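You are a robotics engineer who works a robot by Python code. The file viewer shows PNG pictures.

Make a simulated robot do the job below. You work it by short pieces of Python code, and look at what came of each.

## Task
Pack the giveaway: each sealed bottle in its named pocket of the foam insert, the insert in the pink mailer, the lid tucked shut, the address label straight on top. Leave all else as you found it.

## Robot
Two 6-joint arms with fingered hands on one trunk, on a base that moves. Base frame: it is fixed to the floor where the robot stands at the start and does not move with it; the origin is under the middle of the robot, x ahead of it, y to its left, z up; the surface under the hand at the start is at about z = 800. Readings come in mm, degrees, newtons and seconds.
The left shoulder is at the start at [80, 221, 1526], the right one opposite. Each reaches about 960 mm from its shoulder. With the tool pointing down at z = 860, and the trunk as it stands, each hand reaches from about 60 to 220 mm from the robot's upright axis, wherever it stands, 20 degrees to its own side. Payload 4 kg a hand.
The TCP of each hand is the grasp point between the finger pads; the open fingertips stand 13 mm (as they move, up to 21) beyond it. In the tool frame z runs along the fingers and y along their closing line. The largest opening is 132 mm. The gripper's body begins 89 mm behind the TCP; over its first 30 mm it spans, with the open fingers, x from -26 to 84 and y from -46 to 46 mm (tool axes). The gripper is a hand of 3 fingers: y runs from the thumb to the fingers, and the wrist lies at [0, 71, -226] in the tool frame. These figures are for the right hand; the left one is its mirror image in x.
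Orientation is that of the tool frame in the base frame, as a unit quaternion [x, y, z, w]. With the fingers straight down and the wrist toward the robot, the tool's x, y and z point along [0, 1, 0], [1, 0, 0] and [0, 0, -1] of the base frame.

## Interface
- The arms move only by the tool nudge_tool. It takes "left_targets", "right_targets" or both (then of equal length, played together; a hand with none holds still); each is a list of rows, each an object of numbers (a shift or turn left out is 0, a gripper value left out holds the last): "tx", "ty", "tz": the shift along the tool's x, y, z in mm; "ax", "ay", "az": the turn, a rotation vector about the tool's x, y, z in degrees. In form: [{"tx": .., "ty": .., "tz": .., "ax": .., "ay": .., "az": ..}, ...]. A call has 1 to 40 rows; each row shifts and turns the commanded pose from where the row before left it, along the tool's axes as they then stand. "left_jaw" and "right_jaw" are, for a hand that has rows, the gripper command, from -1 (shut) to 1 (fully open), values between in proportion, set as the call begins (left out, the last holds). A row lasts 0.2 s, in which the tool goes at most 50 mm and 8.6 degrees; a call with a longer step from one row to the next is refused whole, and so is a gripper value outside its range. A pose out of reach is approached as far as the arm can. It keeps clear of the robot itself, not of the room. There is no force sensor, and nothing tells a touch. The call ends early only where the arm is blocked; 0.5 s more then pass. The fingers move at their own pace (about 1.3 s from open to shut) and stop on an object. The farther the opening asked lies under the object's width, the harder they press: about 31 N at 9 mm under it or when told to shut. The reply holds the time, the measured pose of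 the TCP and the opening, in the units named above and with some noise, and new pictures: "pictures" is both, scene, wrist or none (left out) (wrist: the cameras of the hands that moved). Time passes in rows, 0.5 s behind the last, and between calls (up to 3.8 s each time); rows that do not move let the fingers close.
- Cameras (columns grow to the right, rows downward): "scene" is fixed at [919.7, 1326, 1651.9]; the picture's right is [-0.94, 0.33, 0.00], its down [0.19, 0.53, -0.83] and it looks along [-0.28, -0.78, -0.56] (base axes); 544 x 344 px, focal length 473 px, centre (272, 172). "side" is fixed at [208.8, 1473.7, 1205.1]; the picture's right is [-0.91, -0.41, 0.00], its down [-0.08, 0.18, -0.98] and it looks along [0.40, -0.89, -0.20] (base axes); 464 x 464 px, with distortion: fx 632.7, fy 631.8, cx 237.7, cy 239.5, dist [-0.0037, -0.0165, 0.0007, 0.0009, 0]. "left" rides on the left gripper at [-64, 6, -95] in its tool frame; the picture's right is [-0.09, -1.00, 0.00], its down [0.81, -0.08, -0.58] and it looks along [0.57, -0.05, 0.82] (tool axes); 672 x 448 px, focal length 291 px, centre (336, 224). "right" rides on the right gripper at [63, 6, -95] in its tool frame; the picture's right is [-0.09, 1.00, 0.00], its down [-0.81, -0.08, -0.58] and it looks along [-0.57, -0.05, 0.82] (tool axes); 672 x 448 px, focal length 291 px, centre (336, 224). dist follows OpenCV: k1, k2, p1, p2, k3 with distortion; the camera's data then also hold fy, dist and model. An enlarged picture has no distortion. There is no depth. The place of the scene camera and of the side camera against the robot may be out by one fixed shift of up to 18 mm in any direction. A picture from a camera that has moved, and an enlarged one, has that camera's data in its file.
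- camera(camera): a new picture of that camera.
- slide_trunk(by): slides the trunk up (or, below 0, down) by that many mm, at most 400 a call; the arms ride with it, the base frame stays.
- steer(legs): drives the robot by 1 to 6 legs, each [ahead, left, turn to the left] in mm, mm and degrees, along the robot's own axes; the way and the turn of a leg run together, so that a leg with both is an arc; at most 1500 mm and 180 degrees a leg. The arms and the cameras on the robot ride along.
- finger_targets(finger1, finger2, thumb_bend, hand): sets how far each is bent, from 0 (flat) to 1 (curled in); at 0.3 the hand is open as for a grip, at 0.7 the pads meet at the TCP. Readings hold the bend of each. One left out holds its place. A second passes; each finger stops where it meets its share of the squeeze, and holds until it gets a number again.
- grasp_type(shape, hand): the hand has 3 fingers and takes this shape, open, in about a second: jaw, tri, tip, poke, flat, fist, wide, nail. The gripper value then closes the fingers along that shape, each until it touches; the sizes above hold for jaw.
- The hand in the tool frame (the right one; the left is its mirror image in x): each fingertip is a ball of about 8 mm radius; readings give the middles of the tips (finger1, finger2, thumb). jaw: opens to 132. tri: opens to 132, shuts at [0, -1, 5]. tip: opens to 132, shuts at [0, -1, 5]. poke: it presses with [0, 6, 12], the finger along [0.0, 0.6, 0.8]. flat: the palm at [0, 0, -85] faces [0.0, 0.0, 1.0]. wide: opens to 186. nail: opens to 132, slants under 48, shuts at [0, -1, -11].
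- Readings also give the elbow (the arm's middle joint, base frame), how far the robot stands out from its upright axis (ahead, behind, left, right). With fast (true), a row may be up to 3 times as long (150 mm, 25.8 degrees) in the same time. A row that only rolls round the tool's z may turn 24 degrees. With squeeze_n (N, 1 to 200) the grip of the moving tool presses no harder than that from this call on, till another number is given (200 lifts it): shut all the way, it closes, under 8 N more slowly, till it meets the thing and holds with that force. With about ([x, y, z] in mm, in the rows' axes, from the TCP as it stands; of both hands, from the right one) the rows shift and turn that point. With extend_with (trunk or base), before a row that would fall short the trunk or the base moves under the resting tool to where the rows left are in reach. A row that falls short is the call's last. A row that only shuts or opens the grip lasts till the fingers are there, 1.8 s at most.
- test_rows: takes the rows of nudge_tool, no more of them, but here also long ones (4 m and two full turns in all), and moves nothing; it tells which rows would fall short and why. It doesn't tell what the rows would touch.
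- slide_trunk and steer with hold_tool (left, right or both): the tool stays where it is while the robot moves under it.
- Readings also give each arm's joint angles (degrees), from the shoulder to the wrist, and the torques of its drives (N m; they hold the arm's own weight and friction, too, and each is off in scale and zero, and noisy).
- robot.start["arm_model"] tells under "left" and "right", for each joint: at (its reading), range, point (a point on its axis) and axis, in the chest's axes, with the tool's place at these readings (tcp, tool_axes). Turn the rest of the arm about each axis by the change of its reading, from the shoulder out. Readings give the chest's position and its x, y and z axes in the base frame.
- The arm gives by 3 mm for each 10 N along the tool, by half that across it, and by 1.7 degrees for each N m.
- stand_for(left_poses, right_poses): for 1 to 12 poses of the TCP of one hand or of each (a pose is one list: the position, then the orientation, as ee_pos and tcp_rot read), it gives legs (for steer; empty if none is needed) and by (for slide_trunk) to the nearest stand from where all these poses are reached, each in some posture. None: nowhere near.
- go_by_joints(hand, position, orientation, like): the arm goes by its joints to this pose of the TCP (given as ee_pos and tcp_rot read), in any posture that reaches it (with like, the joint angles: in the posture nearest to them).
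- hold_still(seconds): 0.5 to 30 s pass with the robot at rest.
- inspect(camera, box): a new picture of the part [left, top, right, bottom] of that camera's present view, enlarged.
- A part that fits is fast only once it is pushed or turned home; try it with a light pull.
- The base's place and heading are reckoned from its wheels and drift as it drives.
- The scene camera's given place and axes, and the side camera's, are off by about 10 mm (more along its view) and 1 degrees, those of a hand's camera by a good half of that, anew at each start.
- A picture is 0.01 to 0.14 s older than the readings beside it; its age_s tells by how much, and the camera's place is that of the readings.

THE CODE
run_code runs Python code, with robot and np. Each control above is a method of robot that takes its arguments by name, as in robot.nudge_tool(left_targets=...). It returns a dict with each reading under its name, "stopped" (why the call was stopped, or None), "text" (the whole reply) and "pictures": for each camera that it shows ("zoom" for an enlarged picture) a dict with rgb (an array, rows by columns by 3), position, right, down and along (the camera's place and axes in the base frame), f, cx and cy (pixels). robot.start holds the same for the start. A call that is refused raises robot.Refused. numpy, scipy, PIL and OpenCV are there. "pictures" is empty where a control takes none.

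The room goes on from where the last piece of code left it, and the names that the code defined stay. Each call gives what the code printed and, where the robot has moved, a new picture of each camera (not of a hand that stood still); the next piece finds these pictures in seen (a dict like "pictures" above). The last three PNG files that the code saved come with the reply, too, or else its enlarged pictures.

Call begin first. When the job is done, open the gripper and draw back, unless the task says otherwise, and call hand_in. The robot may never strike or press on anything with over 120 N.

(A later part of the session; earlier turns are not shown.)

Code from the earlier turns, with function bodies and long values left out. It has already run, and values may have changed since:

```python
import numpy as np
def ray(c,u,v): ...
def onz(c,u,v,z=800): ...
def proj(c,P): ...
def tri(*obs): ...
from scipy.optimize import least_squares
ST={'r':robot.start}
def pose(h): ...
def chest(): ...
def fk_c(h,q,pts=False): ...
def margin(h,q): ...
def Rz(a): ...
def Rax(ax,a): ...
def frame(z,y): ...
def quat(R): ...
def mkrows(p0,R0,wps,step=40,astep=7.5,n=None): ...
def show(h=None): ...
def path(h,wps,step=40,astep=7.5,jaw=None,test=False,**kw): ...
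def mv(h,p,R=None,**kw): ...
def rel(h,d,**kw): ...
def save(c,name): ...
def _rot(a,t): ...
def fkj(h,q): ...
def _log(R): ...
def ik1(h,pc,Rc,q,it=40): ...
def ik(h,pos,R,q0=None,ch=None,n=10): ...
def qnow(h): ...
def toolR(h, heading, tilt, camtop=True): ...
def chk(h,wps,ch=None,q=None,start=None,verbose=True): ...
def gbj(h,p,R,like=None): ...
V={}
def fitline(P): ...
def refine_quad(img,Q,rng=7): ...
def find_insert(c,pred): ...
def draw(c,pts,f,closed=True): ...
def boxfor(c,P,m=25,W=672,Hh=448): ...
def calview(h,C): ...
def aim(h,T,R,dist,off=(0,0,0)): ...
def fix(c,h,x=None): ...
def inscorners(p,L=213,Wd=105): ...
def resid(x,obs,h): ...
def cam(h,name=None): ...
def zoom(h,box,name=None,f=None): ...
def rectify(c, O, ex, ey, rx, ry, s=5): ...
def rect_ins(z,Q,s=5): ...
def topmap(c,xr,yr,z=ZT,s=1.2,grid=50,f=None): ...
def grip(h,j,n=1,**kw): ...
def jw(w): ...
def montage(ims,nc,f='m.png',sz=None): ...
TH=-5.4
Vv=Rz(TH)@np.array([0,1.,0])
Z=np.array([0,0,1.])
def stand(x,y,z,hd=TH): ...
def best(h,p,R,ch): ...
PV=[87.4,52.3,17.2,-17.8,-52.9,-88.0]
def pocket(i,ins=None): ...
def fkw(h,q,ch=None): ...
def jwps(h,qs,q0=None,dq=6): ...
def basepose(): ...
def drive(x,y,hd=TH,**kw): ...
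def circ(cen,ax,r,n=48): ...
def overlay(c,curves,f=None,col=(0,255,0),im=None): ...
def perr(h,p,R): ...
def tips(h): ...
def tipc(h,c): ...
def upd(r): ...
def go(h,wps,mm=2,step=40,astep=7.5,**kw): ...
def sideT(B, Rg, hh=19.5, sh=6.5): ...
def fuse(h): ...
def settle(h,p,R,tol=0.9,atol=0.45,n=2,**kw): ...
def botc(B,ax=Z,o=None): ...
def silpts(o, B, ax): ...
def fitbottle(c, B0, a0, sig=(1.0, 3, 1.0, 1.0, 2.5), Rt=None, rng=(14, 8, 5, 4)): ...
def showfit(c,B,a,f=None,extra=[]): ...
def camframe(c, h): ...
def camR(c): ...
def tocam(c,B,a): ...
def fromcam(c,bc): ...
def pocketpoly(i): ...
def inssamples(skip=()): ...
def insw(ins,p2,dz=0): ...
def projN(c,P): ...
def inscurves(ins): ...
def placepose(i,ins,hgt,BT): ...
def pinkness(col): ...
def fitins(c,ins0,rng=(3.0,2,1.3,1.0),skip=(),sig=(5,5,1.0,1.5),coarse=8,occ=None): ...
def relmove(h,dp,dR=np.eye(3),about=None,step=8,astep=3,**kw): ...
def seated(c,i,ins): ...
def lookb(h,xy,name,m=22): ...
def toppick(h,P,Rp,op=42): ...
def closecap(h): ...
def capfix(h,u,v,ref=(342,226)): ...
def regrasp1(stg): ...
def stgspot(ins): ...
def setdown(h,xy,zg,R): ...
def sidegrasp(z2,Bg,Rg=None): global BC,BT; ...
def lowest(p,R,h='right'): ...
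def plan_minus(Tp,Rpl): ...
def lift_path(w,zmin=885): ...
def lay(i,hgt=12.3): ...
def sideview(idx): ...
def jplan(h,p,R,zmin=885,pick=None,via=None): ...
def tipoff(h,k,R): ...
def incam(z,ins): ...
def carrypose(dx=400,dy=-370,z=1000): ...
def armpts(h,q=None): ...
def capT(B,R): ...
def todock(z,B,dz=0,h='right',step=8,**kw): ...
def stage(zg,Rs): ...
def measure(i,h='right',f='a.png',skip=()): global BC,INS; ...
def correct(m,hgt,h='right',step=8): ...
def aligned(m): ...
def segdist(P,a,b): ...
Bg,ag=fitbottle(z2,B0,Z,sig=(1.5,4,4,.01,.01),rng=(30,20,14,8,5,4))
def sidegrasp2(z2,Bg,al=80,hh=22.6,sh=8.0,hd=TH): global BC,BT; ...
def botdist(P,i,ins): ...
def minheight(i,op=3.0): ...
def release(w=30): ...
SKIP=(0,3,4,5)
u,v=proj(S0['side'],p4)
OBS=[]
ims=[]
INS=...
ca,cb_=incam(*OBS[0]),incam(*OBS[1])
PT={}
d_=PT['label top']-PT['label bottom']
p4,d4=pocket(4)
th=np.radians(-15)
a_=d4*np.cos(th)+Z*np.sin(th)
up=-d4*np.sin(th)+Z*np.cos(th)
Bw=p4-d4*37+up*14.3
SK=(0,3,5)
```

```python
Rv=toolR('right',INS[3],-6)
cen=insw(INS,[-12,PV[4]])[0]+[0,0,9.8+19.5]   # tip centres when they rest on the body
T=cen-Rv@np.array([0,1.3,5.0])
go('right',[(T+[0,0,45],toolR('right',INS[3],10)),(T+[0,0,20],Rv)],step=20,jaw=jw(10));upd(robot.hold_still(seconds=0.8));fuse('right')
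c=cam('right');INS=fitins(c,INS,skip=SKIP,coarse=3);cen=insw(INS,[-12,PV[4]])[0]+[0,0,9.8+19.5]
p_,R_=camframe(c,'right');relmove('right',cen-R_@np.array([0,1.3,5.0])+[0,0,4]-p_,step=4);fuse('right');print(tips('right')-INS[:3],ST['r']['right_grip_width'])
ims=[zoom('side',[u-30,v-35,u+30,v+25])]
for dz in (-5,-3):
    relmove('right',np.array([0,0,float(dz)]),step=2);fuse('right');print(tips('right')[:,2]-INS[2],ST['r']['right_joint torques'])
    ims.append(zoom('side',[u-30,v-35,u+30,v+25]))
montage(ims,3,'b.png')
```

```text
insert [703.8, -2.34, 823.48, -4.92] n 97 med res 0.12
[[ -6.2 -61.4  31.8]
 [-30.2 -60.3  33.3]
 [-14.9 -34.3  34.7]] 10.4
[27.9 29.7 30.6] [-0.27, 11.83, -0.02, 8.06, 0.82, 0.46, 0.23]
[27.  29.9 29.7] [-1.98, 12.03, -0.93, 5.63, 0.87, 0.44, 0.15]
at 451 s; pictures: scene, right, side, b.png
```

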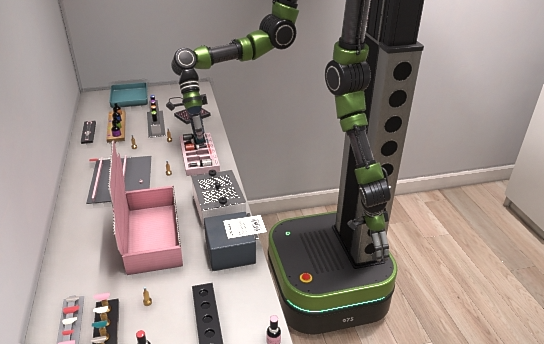

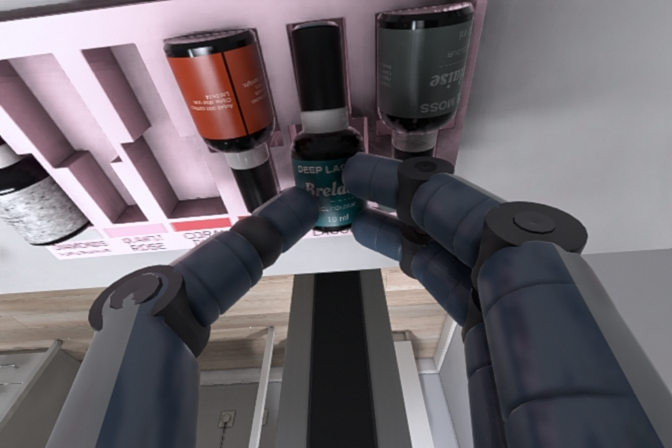

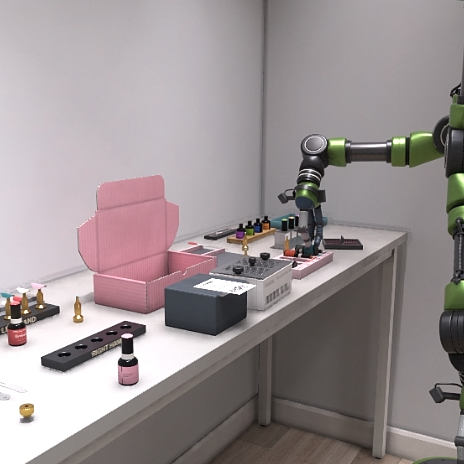

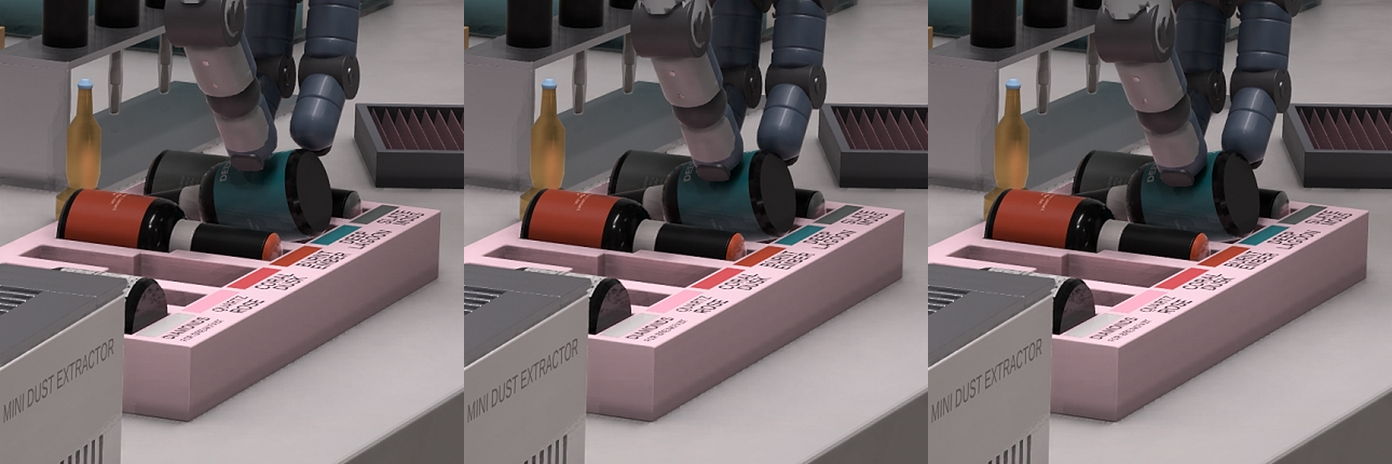

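```python
relmove('right',np.array([0,0,12.]),step=4);grip('right',jw(33),n=2)
Rv=toolR('right',INS[3],-3);p_,R_=pose('right');relmove('right',np.zeros(3),Rv@R_.T);upd(robot.hold_still(seconds=0.5));fuse('right')
def tipsmove(cen,step=4):
    global INS
    upd(robot.hold_still(seconds=0.5));fuse('right');c=cam('right');INS=fitins(c,INS,skip=SKIP,coarse=3,sig=(5,5,2,1.5))
    p_,R_=camframe(c,'right');cur=p_+R_@np.array([0,1.3,5.0]);want=INS[:3]+Rz(INS[3])@np.array(cen,float)
    print('tips centre now',Rz(-INS[3])@(cur-INS[:3]))
    if step:relmove('right',want-cur,step=step)
tipsmove([-12.7,PV[4]-.5,22]);tipsmove([-12.7,PV[4]-.5,15.7],step=2);tipsmove([0,0,0],step=0)
c1=zoom('right',[170,25,500,290]);s1=zoom('side',[u-30,v-35,u+30,v+25]);montage([c1,s1],2,'b.png');print(ST['r']['right_fingertips'])
```

```text
insert [702.27, -2.03, 824.0, -4.9] n 74 med res 0.12
tips centre now [-11.3 -52.   36.2]
insert [702.73, -2.56, 824.9, -4.86] n 87 med res 0.12
tips centre now [-13.4 -53.7  22.1]
insert [702.75, -2.13, 824.38, -4.85] n 55 med res 0.1
tips centre now [-12.9 -52.7  16.3]
[[11.9, 25.2, 5.8], [-12.2, 25.2, 5.3], [-0.3, -26.1, 3.8]]
at 458 s; pictures: scene, right, side, b.png
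```

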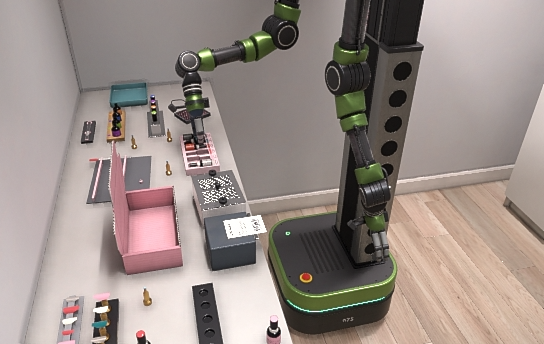

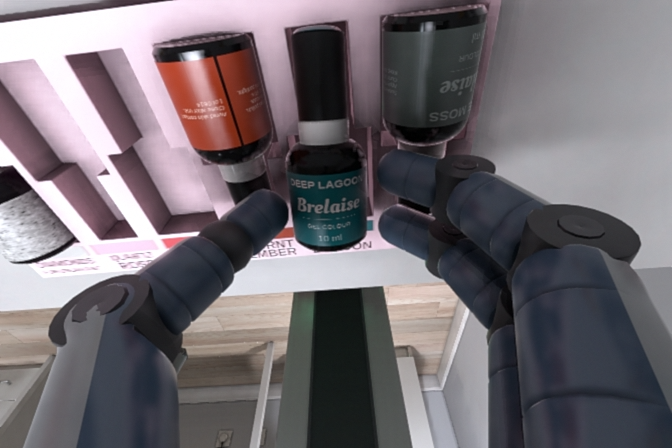

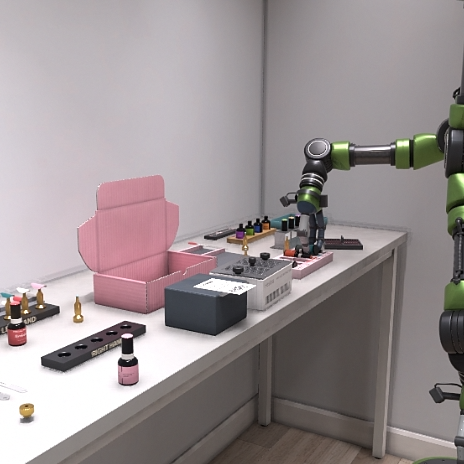

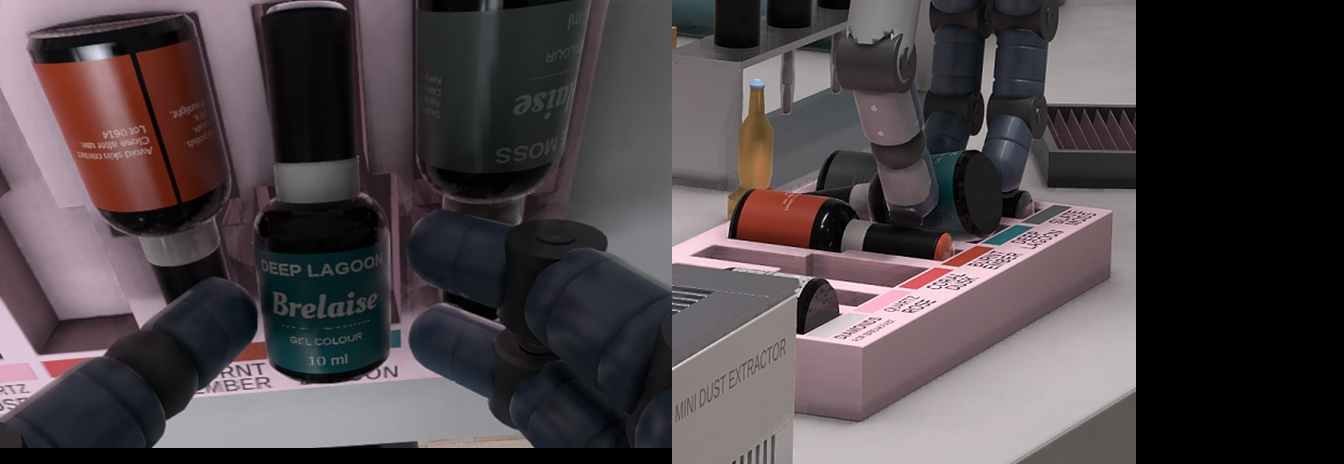

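```python
relmove('right',Vv*0.8+[0,0,-0.8],step=2)
r=grip('right',-1,n=2,squeeze_n=6);r=upd(robot.hold_still(seconds=0.5));print(r['right_grip_width'],r['right_fingertips']);fuse('right')
c=cam('right');INS=fitins(c,INS,skip=SKIP,coarse=3,sig=(5,5,2,1.5));p4,d4=pocket(4)
th=np.radians(-12.8);a_=d4*np.cos(th)+Z*np.sin(th);Bw=p4-d4*(5.85+28.1)+[0,0,13.4]
g1=zoom('right',[150,0,520,290]);im1=showfit(g1,Bw,a_);BC=tocam(g1,Bw,a_)
piv=p4-d4*37;l4=np.cross(Z,d4)
relmove('right',np.array([0,0,4.]),Rax(l4,-6),piv,step=2,astep=1.5);relmove('right',np.array([0,0,2.]),Rax(l4,-6.8),piv+[0,0,4],step=2,astep=1.5)
upd(robot.hold_still(seconds=0.5));fuse('right');print(ST['r']['right_grip_width'])
g2=zoom('right',[150,0,520,290]);im2=showfit(g2,*fromcam(g2,BC));montage([im1,im2],2,'a.png');zoom('side',[u-30,v-35,u+30,v+25],None,'b.png')
```

```text
24.9 [[11.9, 20.3, 5.4], [-11.9, 20.9, 5.2], [-0.2, -20.1, 3.9]]
insert [702.38, -1.71, 824.51, -4.81] n 55 med res 0.11
18.0
at 464 s; pictures: scene, right, side, a.png, b.png
```

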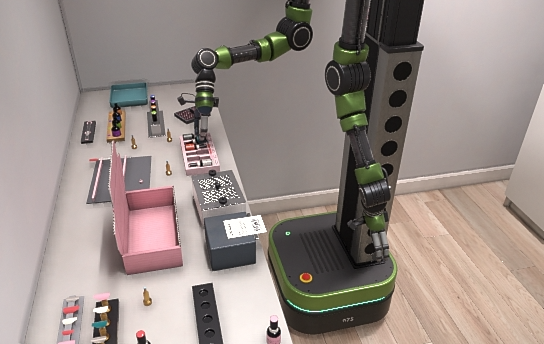

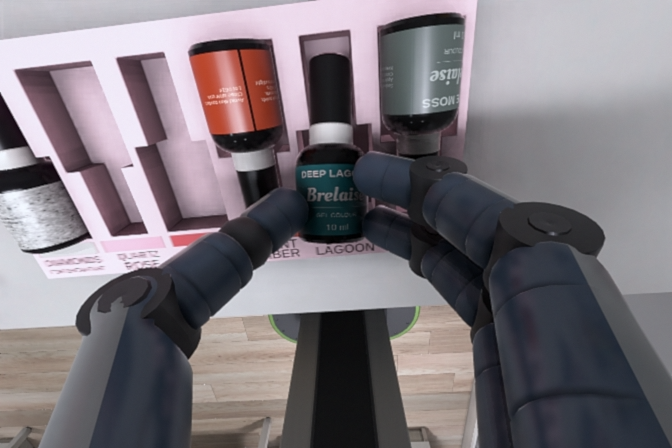

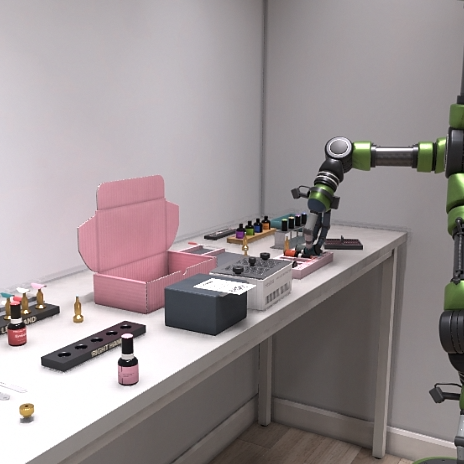

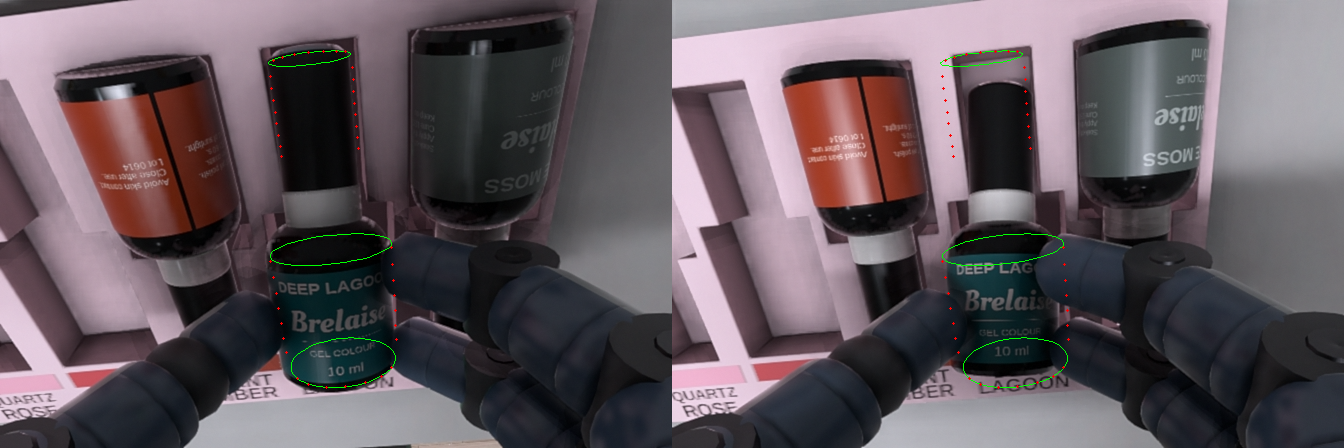

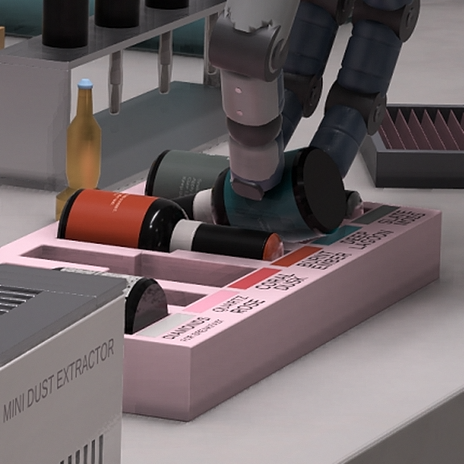

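```python
grip('right',jw(33),n=2);relmove('right',np.array([0,0,45.]),step=12);grip('right',1)
def twoviews(i,offs=(-48,37),f='a.png'):
    global INS,OBS
    OBS=[];ims=[];p,d=pocket(i)
    for o_ in offs:
        R=toolR('right',TH,35);T=aim('right',p+d*o_,R,183)
        go('right',[(T+[0,0,10],R),(T,R)],step=25);upd(robot.hold_still(seconds=0.5));c=cam('right');ins=fitins(c,INS,skip=SKIP,sig=(5,5,1,3));INS=ins;p,d=pocket(i,ins)
        z=zoom('right',boxfor(c,[p-d*54,p+d*44],3));OBS.append((z,ins));ims.append(overlay(z,inscurves(ins)[i+1:i+2]))
    montage(ims,2,f)
twoviews(4);zoom('side',[u-30,v-35,u+30,v+25],None,'b.png')
```

```text
insert [703.41, -2.72, 824.05, -5.04] n 99 med res 0.1
insert [702.74, -1.63, 824.54, -4.95] n 127 med res 0.12
at 472 s; pictures: scene, right, side, a.png, b.png
```

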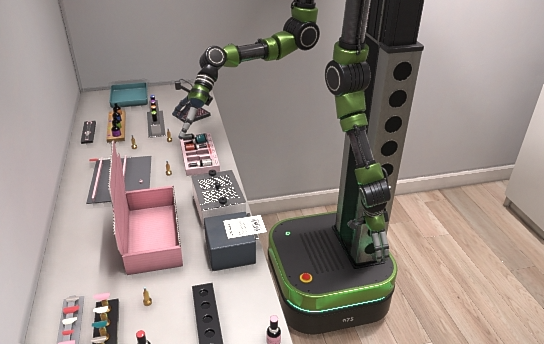

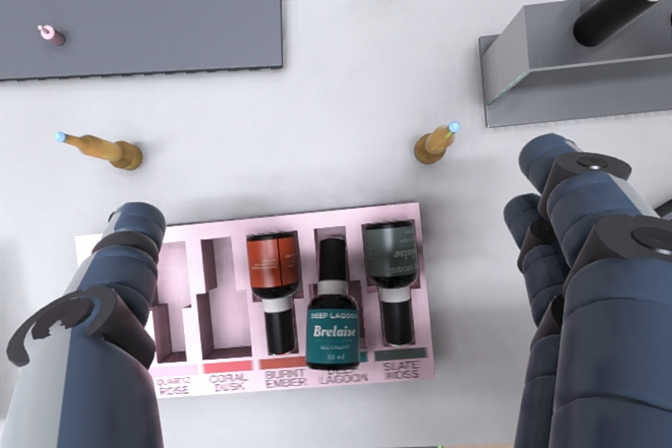

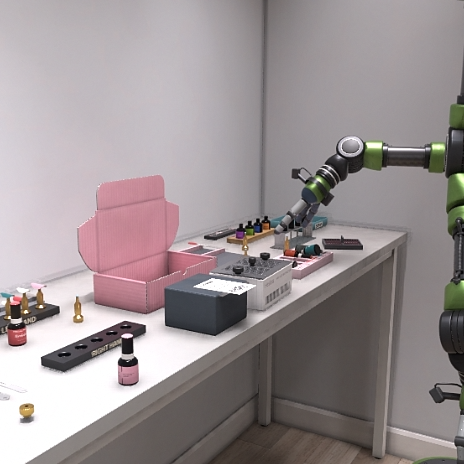

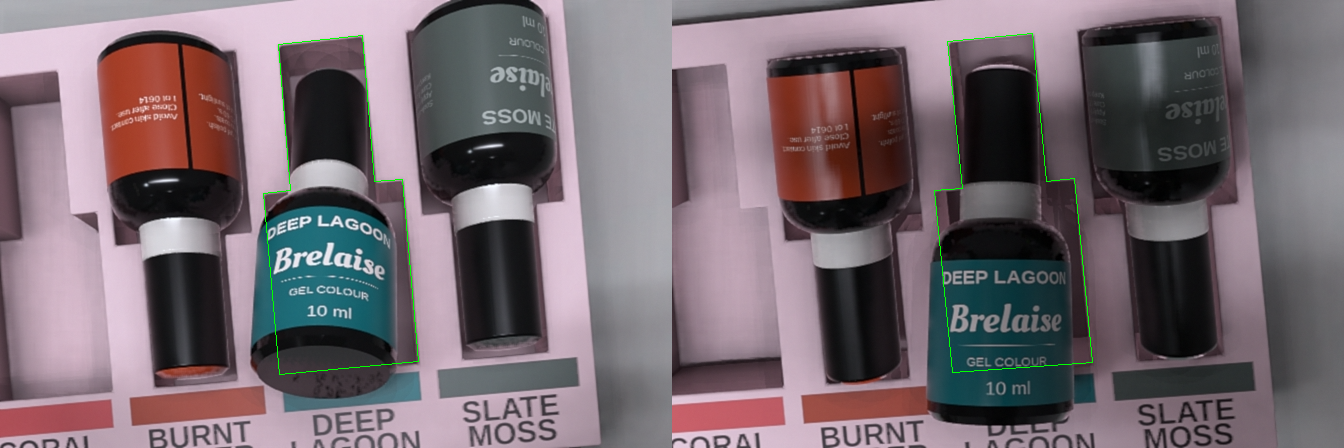

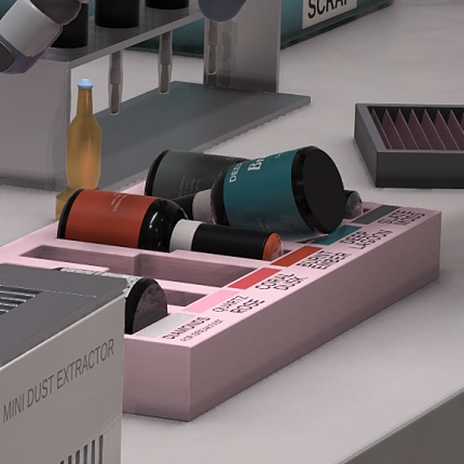

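```python
ca,cb_=incam(*OBS[0]),incam(*OBS[1]);PT={}
for n,a,b in [('band/cap',(331,160),(325,182)),('label top',(328,206),(331,259)),('label bottom',(326,326),(331,405)),('m',(339,312),(346,389)),('G',(293,291),(299,362))]:
    PT[n],e=tri((ca,*a),(cb_,*b));print(n,PT[n],e)
def mod(x):
    th,ya=np.radians(x[3:5]);a=np.array([np.cos(th)*np.cos(ya),np.cos(th)*np.sin(ya),np.sin(th)]);return np.array(x[:3]),a
def rimdist(c,B,a,h,r,px):
    uv=projN(c,circ(B+a*h,a,r,200));return np.linalg.norm(uv-px,axis=1).min()
def sidedist(c,B,a,r,px):
    o,d=ray(c,*px);n=np.cross(d,a);n/=np.linalg.norm(n);return (abs((B-o)@n)-r)*4.5
def f(x):
    B,a=mod(x)
    return [rimdist(ca,B,a,3.5,14.45,(326,326)),rimdist(cb_,B,a,3.5,14.45,(331,405)),rimdist(ca,B,a,29.5,14.45,(328,206)),rimdist(cb_,B,a,29.5,14.45,(331,259)),
      rimdist(ca,B,a,46,8.7,(331,160)),rimdist(cb_,B,a,46,8.7,(325,182))]+[sidedist(c,B,a,r,p) for c,r,p in [(ca,14.45,(251,335)),(ca,14.45,(392,335)),(ca,14.45,(257,240)),(ca,14.45,(393,240)),(ca,8.35,(295,100)),(ca,8.35,(366,100)),(cb_,14.45,(256,400)),(cb_,14.45,(401,400)),(cb_,8.35,(293,90)),(cb_,8.35,(364,90))]]
o=least_squares(f,[-32,-49,15,-17,-4],diff_step=1e-2);print(o.x,o.fun);Bi,ai=mod(o.x)
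montage([overlay(ca,botc(Bi,ai)),overlay(cb_,botc(Bi,ai))],2,'a.png')
I0=np.array([0,0,0,0.]);res=[]
for hc in (17,18,19,20):
  for pit in (0,-5,-10,-15):
    for off in np.arange(0,7,1.):
        yaw=o.x[4];R=toolR('right',yaw,pit);up=np.cross(ai,np.cross(Z,ai));up/=np.linalg.norm(up);cen=Bi+ai*hc+up*off
        tp=[cen+R@np.array(t) for t in ([12,25.5,0],[-12,25.5,0],[0,-25.5,0])]
        cl=[min(botdist(t,j,I0) for j in SK) for t in tp];oe=[(t-Bi)@up for t in tp]
        if min(cl)>8.8 and min(t[2] for t in tp)>10.5:print(hc,pit,off,np.round(cl,1),np.round(oe,1),'h',np.round([(t-Bi)@ai for t in tp],1));break
```

```text
band/cap [ 12.4 -52.9   9.5] [0.7 0.7]
label top [ -0.6 -52.8  20.8] [0.1 0.1]
label bottom [-25.3 -51.   28.9] [0.2 0.2]
m [-22.9 -53.8  28.3] [0.1 0.1]
G [-17.8 -45.3  26.8] [0. 0.]
[-33.2 -48.5  17.4 -20.5  -4.6] [ 1.7  1.2  1.8  0.9  0.7  1.6  1.  -1.1  1.6  0.  -0.1 -0.6 -1.1  2.8 -0.8 -0.5]
17 0 4.0 [11.4 12.8  9.1] [ 8.2 -0.2  4. ] h [28.2  5.8 17. ]
17 -5 4.0 [10.6 13.6  9.1] [7.2 0.8 4. ] h [28.6  5.4 17. ]
17 -10 4.0 [ 9.8 14.4  9.1] [6.2 1.8 4. ] h [28.8  5.2 17. ]
17 -15 4.0 [ 9.2 15.3  9.1] [5.2 2.8 4. ] h [28.9  5.1 17. ]
18 0 4.0 [10.9 12.5  8.8] [ 8.2 -0.2  4. ] h [29.2  6.8 18. ]
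18 -5 4.0 [10.1 13.3  8.8] [7.2 0.8 4. ] h [29.6  6.4 18. ]
18 -10 4.0 [ 9.3 14.1  8.8] [6.2 1.8 4. ] h [29.8  6.2 18. ]
18 -15 5.0 [ 9.2 15.7  9.7] [6.2 3.8 5. ] h [29.9  6.1 18. ]
19 0 5.0 [11.2 12.9  9.4] [9.2 0.8 5. ] h [30.2  7.8 19. ]
19 -5 5.0 [10.4 13.7  9.4] [8.2 1.8 5. ] h [30.6  7.4 19. ]
19 -10 5.0 [ 9.6 14.5  9.4] [7.2 2.8 5. ] h [30.8  7.2 19. ]
19 -15 5.0 [ 8.8 15.4  9.4] [6.2 3.8 5. ] h [30.9  7.1 19. ]
20 0 5.0 [10.4 12.6  9.1] [9.2 0.8 5. ] h [31.2  8.8 20. ]
20 -5 5.0 [ 9.9 13.4  9.1] [8.2 1.8 5. ] h [31.6  8.4 20. ]
20 -10 5.0 [ 9.2 14.2  9.1] [7.2 2.8 5. ] h [31.8  8.2 20. ]
20 -15 6.0 [ 9.2 15.8 10. ] [7.2 4.8 6. ] h [31.9  8.1 20. ]
at 472 s; pictures: a.png
```

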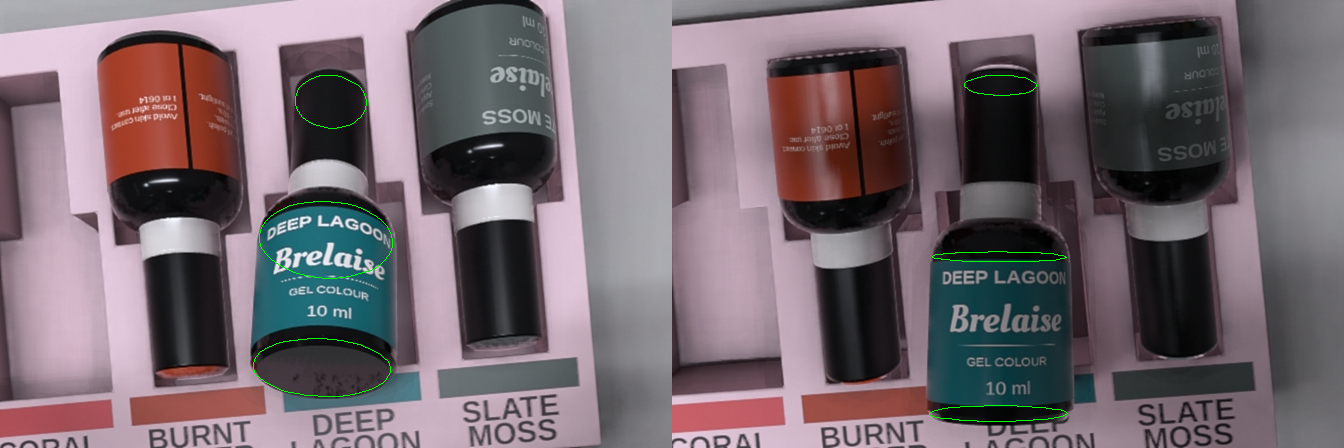

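```python
up=np.cross(ai,np.cross(Z,ai));up/=np.linalg.norm(up);cenI=Bi+ai*17.3+up*3.5
Rv=toolR('right',INS[3]+o.x[4],-16)
T=INS[:3]+Rz(INS[3])@cenI-Rv@np.array([0,1.3,5.0])
go('right',[(T+[0,0,55],toolR('right',INS[3],10)),(T+[0,0,28],Rv)],step=20,jaw=jw(36));settle('right',T+[0,0,28],Rv,tol=2,n=1)
tipsmove(cenI+[0,0,9]);tipsmove(cenI+[0,0,1.5],step=2);grip('right',jw(32));tipsmove(cenI,step=2);tipsmove([0,0,0],step=0);print(cenI,ST['r']['right_fingertips'])
g0=zoom('right',[150,10,520,290]);Bw=INS[:3]+Rz(INS[3])@Bi;aw=Rz(INS[3])@ai
montage([showfit(g0,Bw,aw),zoom('side',[u-30,v-35,u+30,v+25])],2,'b.png')
```

```text
settled 1.9 0.13
insert [702.56, -0.56, 824.11, -4.98] n 56 med res 0.1
tips centre now [-13.7 -50.2  43.9]
insert [702.63, -1.73, 823.81, -4.96] n 45 med res 0.09
tips centre now [-16.7 -49.4  23.7]
insert [702.12, -1.71, 822.84, -4.76] n 39 med res 0.09
tips centre now [-17.6 -49.7  15.8]
insert [703.28, -1.48, 823.27, -4.95] n 56 med res 0.12
tips centre now [-14.8 -49.8  15.2]
[-15.9 -49.9  14.7] [[12.0, 23.8, 5.0], [-12.3, 23.7, 5.2], [-0.1, -26.8, 3.9]]
at 482 s; pictures: scene, right, side, b.png
```

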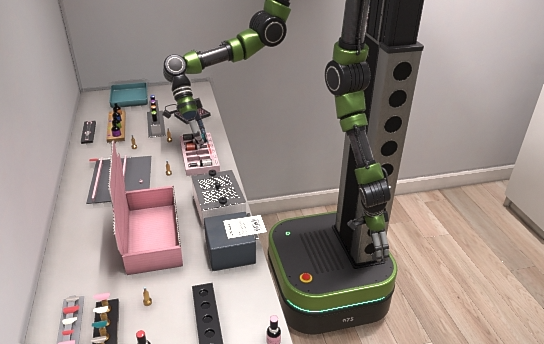

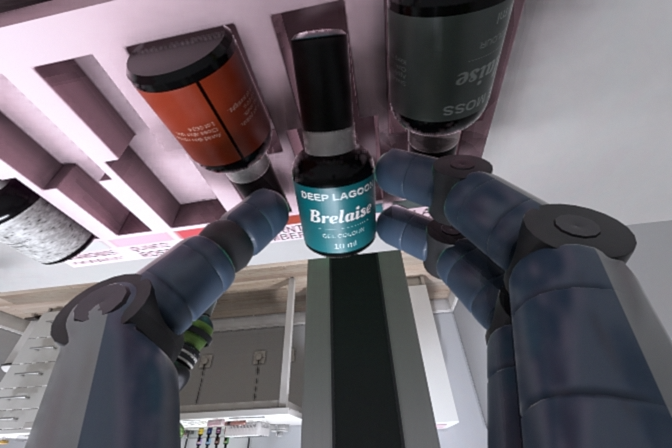

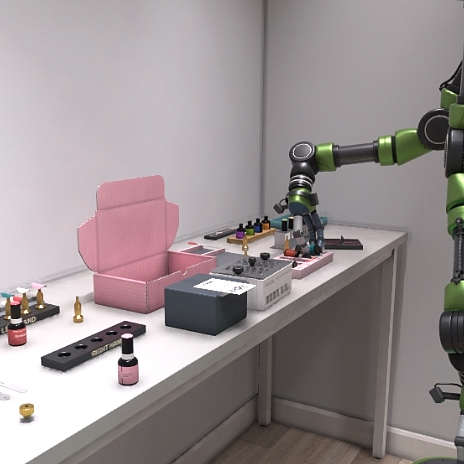

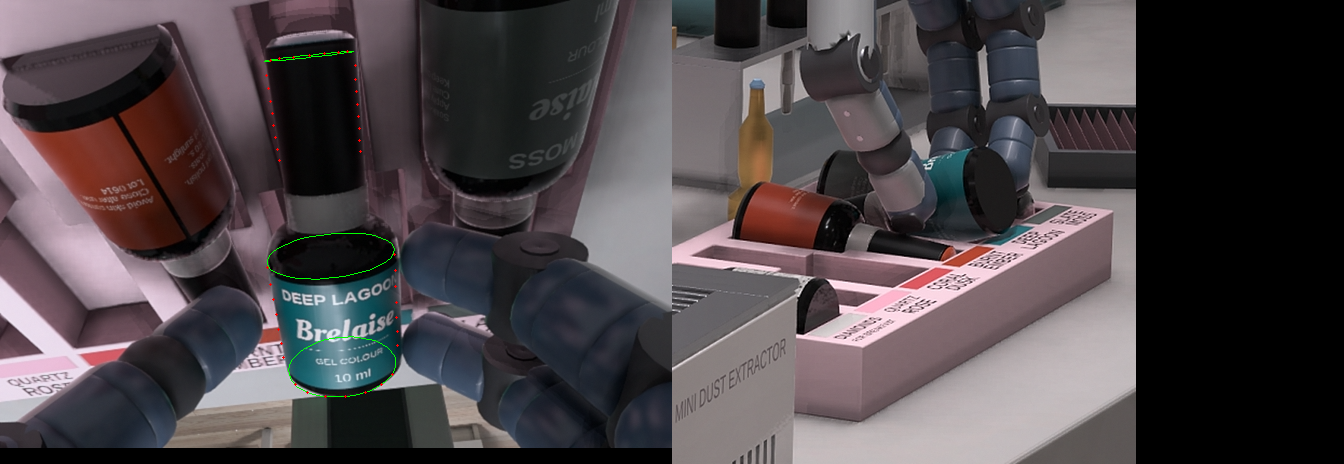

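```python
r=grip('right',-1,n=2,squeeze_n=10);r=upd(robot.hold_still(seconds=0.5));print(r['right_grip_width'],r['right_fingertips']);fuse('right')
g1=zoom('right',[150,0,520,290]);s1=zoom('side',[u-30,v-35,u+30,v+25])
upw=Rz(INS[3])@up
relmove('right',upw*12,step=3);print(ST['r']['right_grip_width'])
relmove('right',np.array([0,0,15.]),step=5);upd(robot.hold_still(seconds=0.5));fuse('right');print(ST['r']['right_grip_width'],ST['r']['right_fingertips'])
g2=zoom('right',[150,0,520,290]);s2=zoom('side',[u-30,v-35,u+30,v+25]);montage([g1,g2],2,'a.png');montage([s1,s2],2,'b.png')
```

```text
24.9 [[12.6, 21.2, 4.6], [-12.1, 22.1, 5.1], [-0.5, -19.6, 4.0]]
25.0
25.0 [[12.6, 21.2, 4.6], [-12.2, 21.5, 5.2], [-0.5, -19.6, 4.0]]
at 487 s; pictures: scene, right, side, a.png, b.png
```

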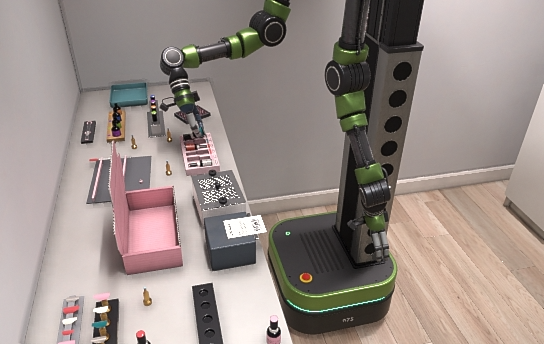

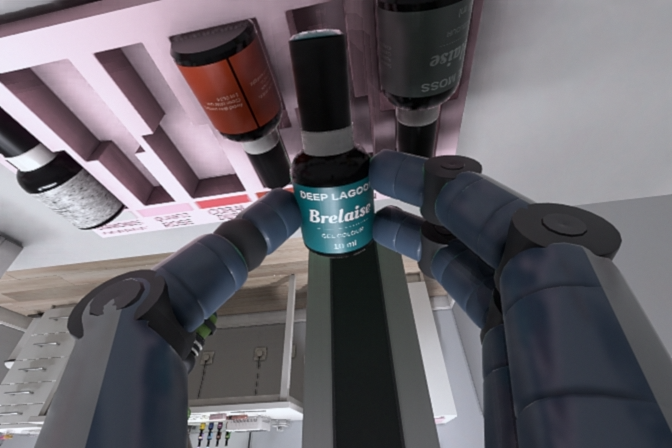

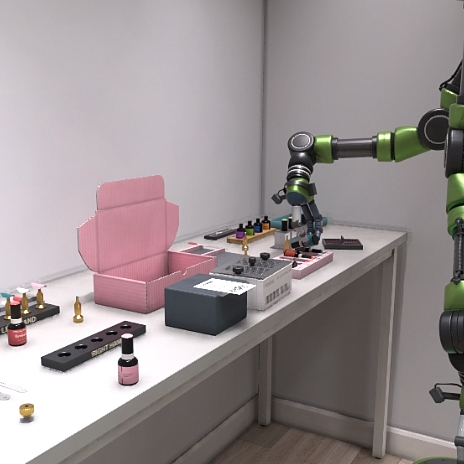

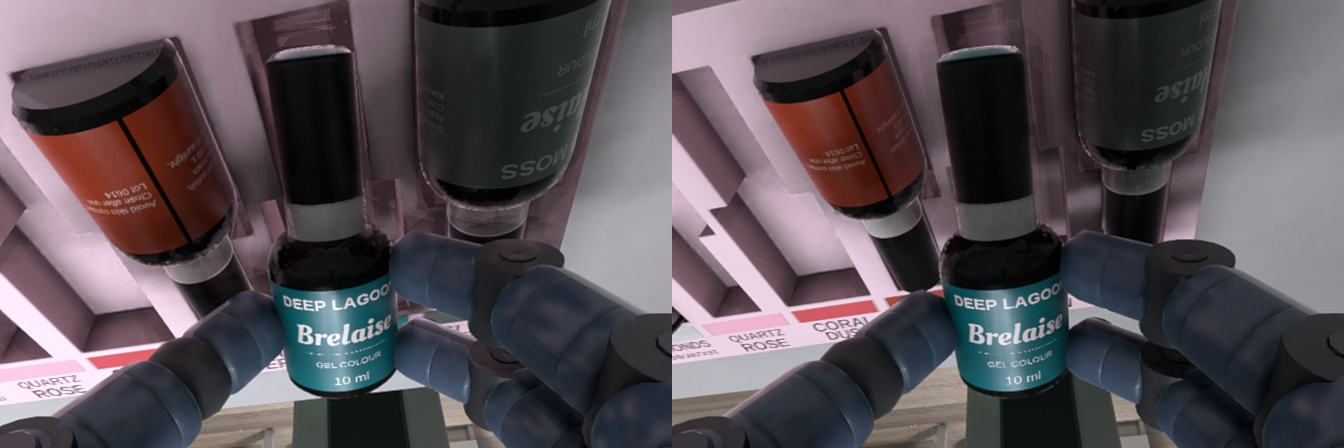

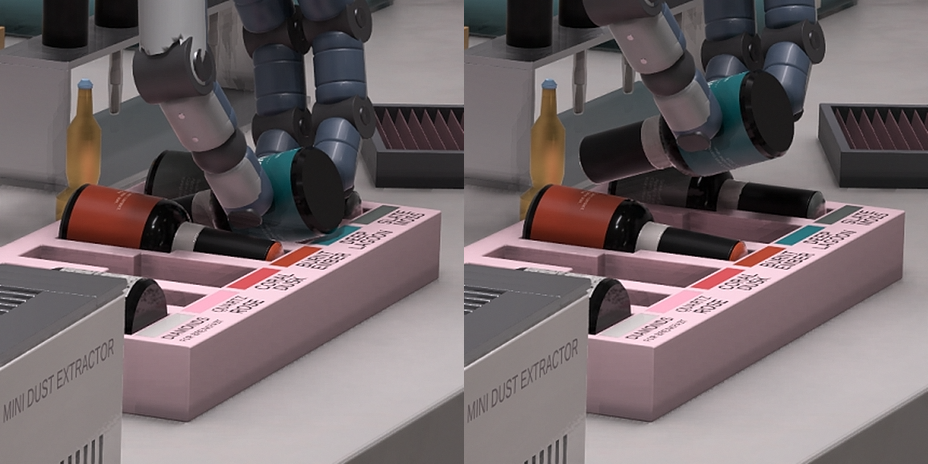

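```python
def hcyl(c,B,a,r,px):
    o,d=ray(c,*px);w=o-B;w_=w-a*(w@a);d_=d-a*(d@a);A=d_@d_;Bq=2*w_@d_;Cq=w_@w_-r*r;t=(-Bq-np.sqrt(Bq*Bq-4*A*Cq))/(2*A);return (w+t*d)@a
zs=V['s2z']
print([round(hcyl(zs,Bg,Z,r,p),1) for r,p in [(14.45,(379,419)),(14.45,(361,332)),(8.85,(348,282)),(8.7,(347,252)),(8.3,(330,129))]])
HL=[hcyl(zs,Bg,Z,r,p) for r,p in [(14.45,(379,419)),(14.45,(361,332)),(8.85,(348,282)),(8.7,(347,252)),(8.3,(330,129))]]
pts=[(14.45,(343,388)),(14.45,(334,285)),(8.85,(326,238)),(8.7,(323,202)),(8.3,(305,57))]
sides=[(8.35,(266,70)),(8.35,(282,195)),(8.35,(352,62)),(8.35,(362,195)),(14.45,(270,285)),(14.45,(287,370)),(14.45,(390,275)),(14.45,(397,365))]
p_,R_=camframe(g2,'right');B0t=np.array([-17.3,1.3,8.0])
def mod2(x):
    a=np.array([1,np.radians(x[3]),np.radians(x[4])]);a/=np.linalg.norm(a);return p_+R_@x[:3],R_@a
def f(x):
    B,a=mod2(x);return [(hcyl(g2,B,a,r,p)-h)*3 for (r,p),h in zip(pts,HL)]+[sidedist(g2,B,a,r,p) for r,p in sides]+[(x[4]-2)/3]
o2=least_squares(f,np.r_[B0t,0,2]);print(o2.x,o2.fun);Bw,aw=mod2(o2.x);BC=tocam(g2,Bw,aw);BT=(R_.T@(Bw-p_),R_.T@aw)
showfit(g2,Bw,aw,'a.png');print('pitch now',np.degrees(np.arcsin(aw[2])));SKIP=(0,3,5);print(minheight(4),minheight(4,2.5))
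```

```text
[np.float64(3.3), np.float64(31.2), np.float64(38.0), np.float64(45.1), np.float64(69.3)]
[-16.5   1.2   7.7   0.3   2.2] [ 0.5 -3.1  0.6  1.2  0.8 -2.3  0.7 -0.9  0.4  0.3 -0.4 -3.   1.8  0.1]
pitch now -18.30485055524835
13.0 12.5
at 487 s; pictures: a.png
```

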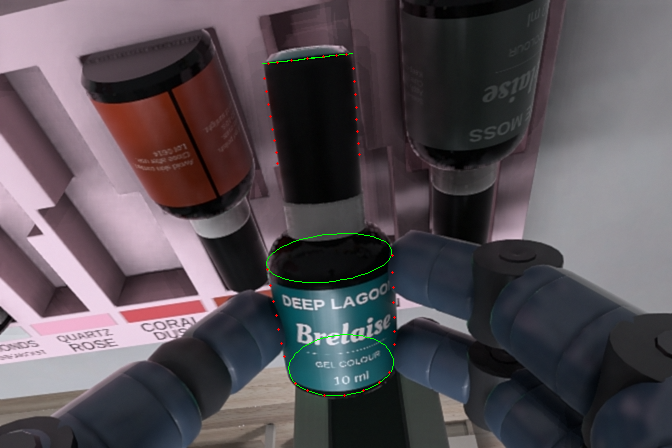

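```python
LON=-0.2
m=measure(4,skip=SKIP);correct(m,30);m=measure(4,skip=SKIP);correct(m,20,step=4);m=measure(4,skip=SKIP)
sz=zoom('side',[u-34,v-35,u+30,v+29]);save(sz,'b.png');print({k:v_ for k,v_ in sz.items() if k!='rgb'})
```

```text
insert [702.48, -0.77, 823.09, -4.85] n 84 med res 0.11
insert [702.35, -0.77, 823.09, -4.96] n 78 med res 0.1
fit [ 0.  -0.1  0.   0.   0.1]
>> long,lat,height [ 2.1  1.6 31.3] yaw -4.29 pitch -17.98
insert [703.35, -1.5, 823.77, -5.06] n 62 med res 0.1
insert [703.13, -1.4, 823.56, -5.1] n 92 med res 0.11
fit [ 0.   0.3 -0.   0.   0.4]
>> long,lat,height [-1.5  0.6 30.3] yaw 0.21 pitch -0.64
insert [702.87, -1.8, 822.77, -5.16] n 72 med res 0.12
insert [702.65, -1.61, 822.45, -5.12] n 87 med res 0.11
fit [ 0.   0.3 -0.   0.   0.4]
>> long,lat,height [-1.1 -0.6 20.1] yaw 0.2 pitch 0.22
{'position': array([ 208.7, 1473.7, 1205.1]), 'right': array([-0.9, -0.4,  0. ]), 'down': array([-0.1,  0.2, -1. ]), 'along': array([ 0.4, -0.9, -0.2]), 'f': 4582.8, 'cx': -247.9, 'cy': 105.1, 'age_s': 0.024}
at 491 s; pictures: scene, right, side, a.png, b.png
```

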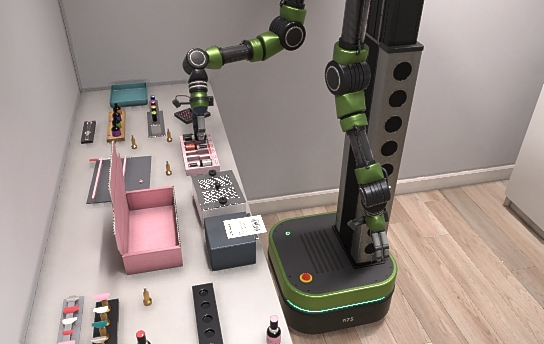

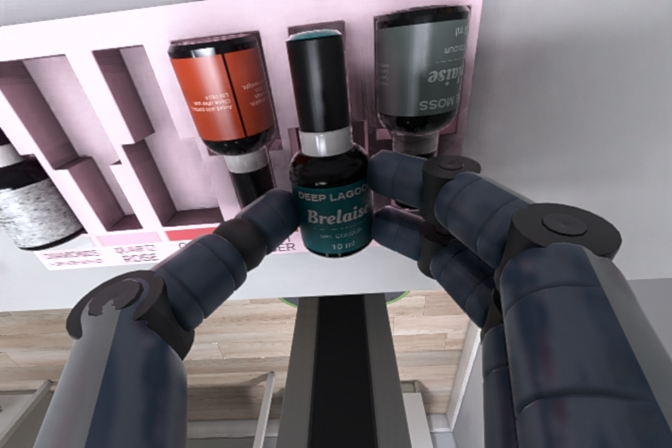

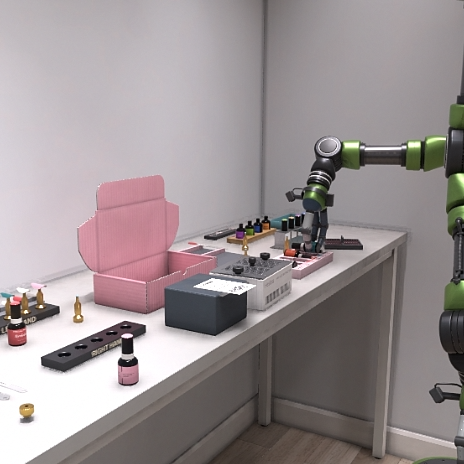

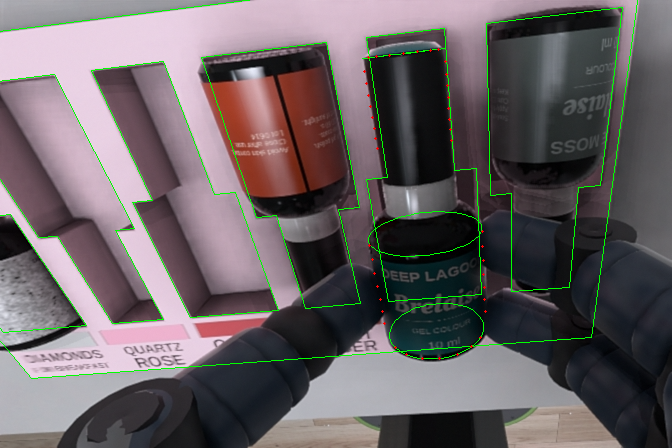

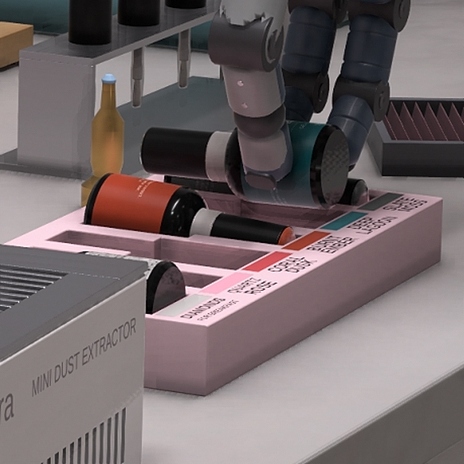

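```python
Cn=inscorners(INS,214,105.5)
pp=np.array([proj(sz,Cn[3]),proj(sz,Cn[2]),proj(sz,Cn[3]-[0,0,23.3]),proj(sz,Cn[2]-[0,0,23.3])]);qq=np.array([(207,324),(442,198),(207,393),(440,260)]);print(qq-pp)
def sidecal(c,P,Q):
    def f(x):
        c2=fix(c,None,x);return np.r_[(projN(c2,P)-Q).ravel(),x[:3]/12,x[3:]/1]
    return least_squares(f,np.zeros(6)).x
xs=sidecal(sz,np.array([Cn[3],Cn[2],Cn[3]-[0,0,23.3],Cn[2]-[0,0,23.3]]),qq);print(xs)
s2=fix(sz,None,xs);cb,aw,p,d=m
im=overlay(s2,botc(cb-aw*35.3,aw)+inscurves(INS));im.resize((928,928)).save('b.png')
```

```text
[[ -1.7 -53.3]
 [ -5.6 -45.7]
 [ -0.3 -54. ]
 [ -5.6 -46.2]]
[ -9.1  17.6 -10.3   0.    0.3  -0.1]
at 491 s; pictures: b.png
```

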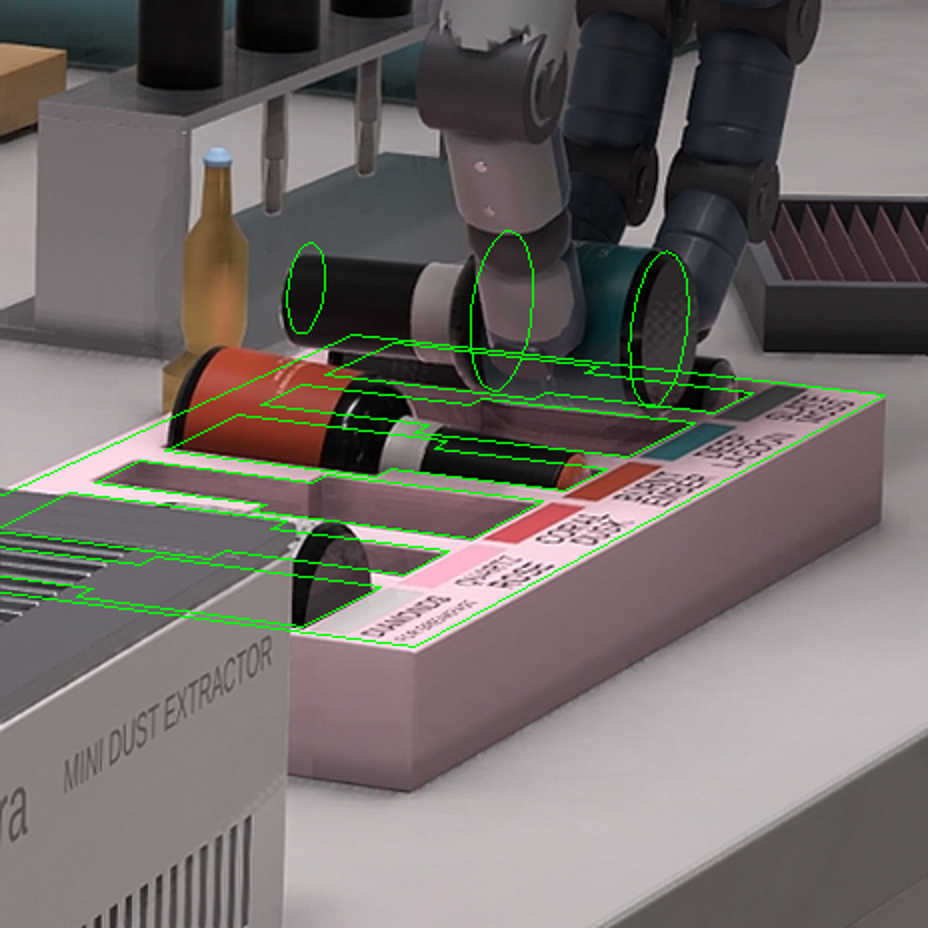

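```python
Bw,aw=fromcam(g2,BC);l4=np.cross(Z,pocket(4)[1]);aw=Rax(l4,1.7)@aw;BC=tocam(g2,Bw,aw)
LON=0.0
m=measure(4,skip=SKIP);correct(m,15.5,step=2);m=measure(4,skip=SKIP)
for k in range(3):
    correct(m,12.8,step=2);m=measure(4,skip=SKIP)
    if abs((m[0]-m[2])@m[3]-LON)<0.45 and aligned(m):break
def sidecheck(m,f='b.png'):
    sz=zoom('side',[u-34,v-35,u+30,v+29]);s2=fix(sz,None,xs);cb,aw,p,d=m
    # shift the models so that the insert's fitted pose lands on the pose the side camera was registered with
    dd=INSs[:3]-INS[:3];im=overlay(s2,botc(cb-aw*35.3+dd,aw)+inscurves(INSs)[:1]).resize((928,928));im.save(f)
INSs=np.r_[Cn.mean(0),INS[3]];sidecheck(m)
```

```text
insert [702.71, -1.76, 822.7, -5.09] n 94 med res 0.12
insert [702.63, -1.65, 822.54, -5.14] n 90 med res 0.11
fit [-0.   0.4 -0.   0.   0.6]
>> long,lat,height [-1.1 -0.4 19.1] yaw 0.41 pitch -1.46
insert [702.37, -0.88, 824.45, -4.87] n 99 med res 0.1
insert [702.26, -0.62, 824.13, -4.9] n 93 med res 0.11
fit [-0.   0.2 -0.   0.   0.9]
>> long,lat,height [-0.1  0.3 15.6] yaw -0.03 pitch 0.0
insert [701.6, -1.23, 823.68, -4.98] n 100 med res 0.1
insert [701.49, -1.16, 823.57, -4.99] n 89 med res 0.1
fit [-0.   0.2 -0.   0.   0.9]
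>> long,lat,height [ 0.7 -0.4 12.6] yaw 0.01 pitch -0.09
insert [701.65, -1.31, 823.74, -4.94] n 101 med res 0.12
insert [701.53, -1.16, 823.57, -5.0] n 87 med res 0.1
fit [-0.   0.2 -0.   0.   0.9]
>> long,lat,height [ 0.7 -0.4 12.6] yaw 0.01 pitch -0.1
insert [702.84, -1.3, 823.7, -4.98] n 98 med res 0.11
insert [702.72, -1.11, 823.46, -5.02] n 89 med res 0.11
fit [-0.   0.3 -0.   0.   0.7]
>> long,lat,height [-0.5  0.6 12.8] yaw -0.13 pitch -0.08
at 496 s; pictures: scene, right, side, a.png, b.png
```

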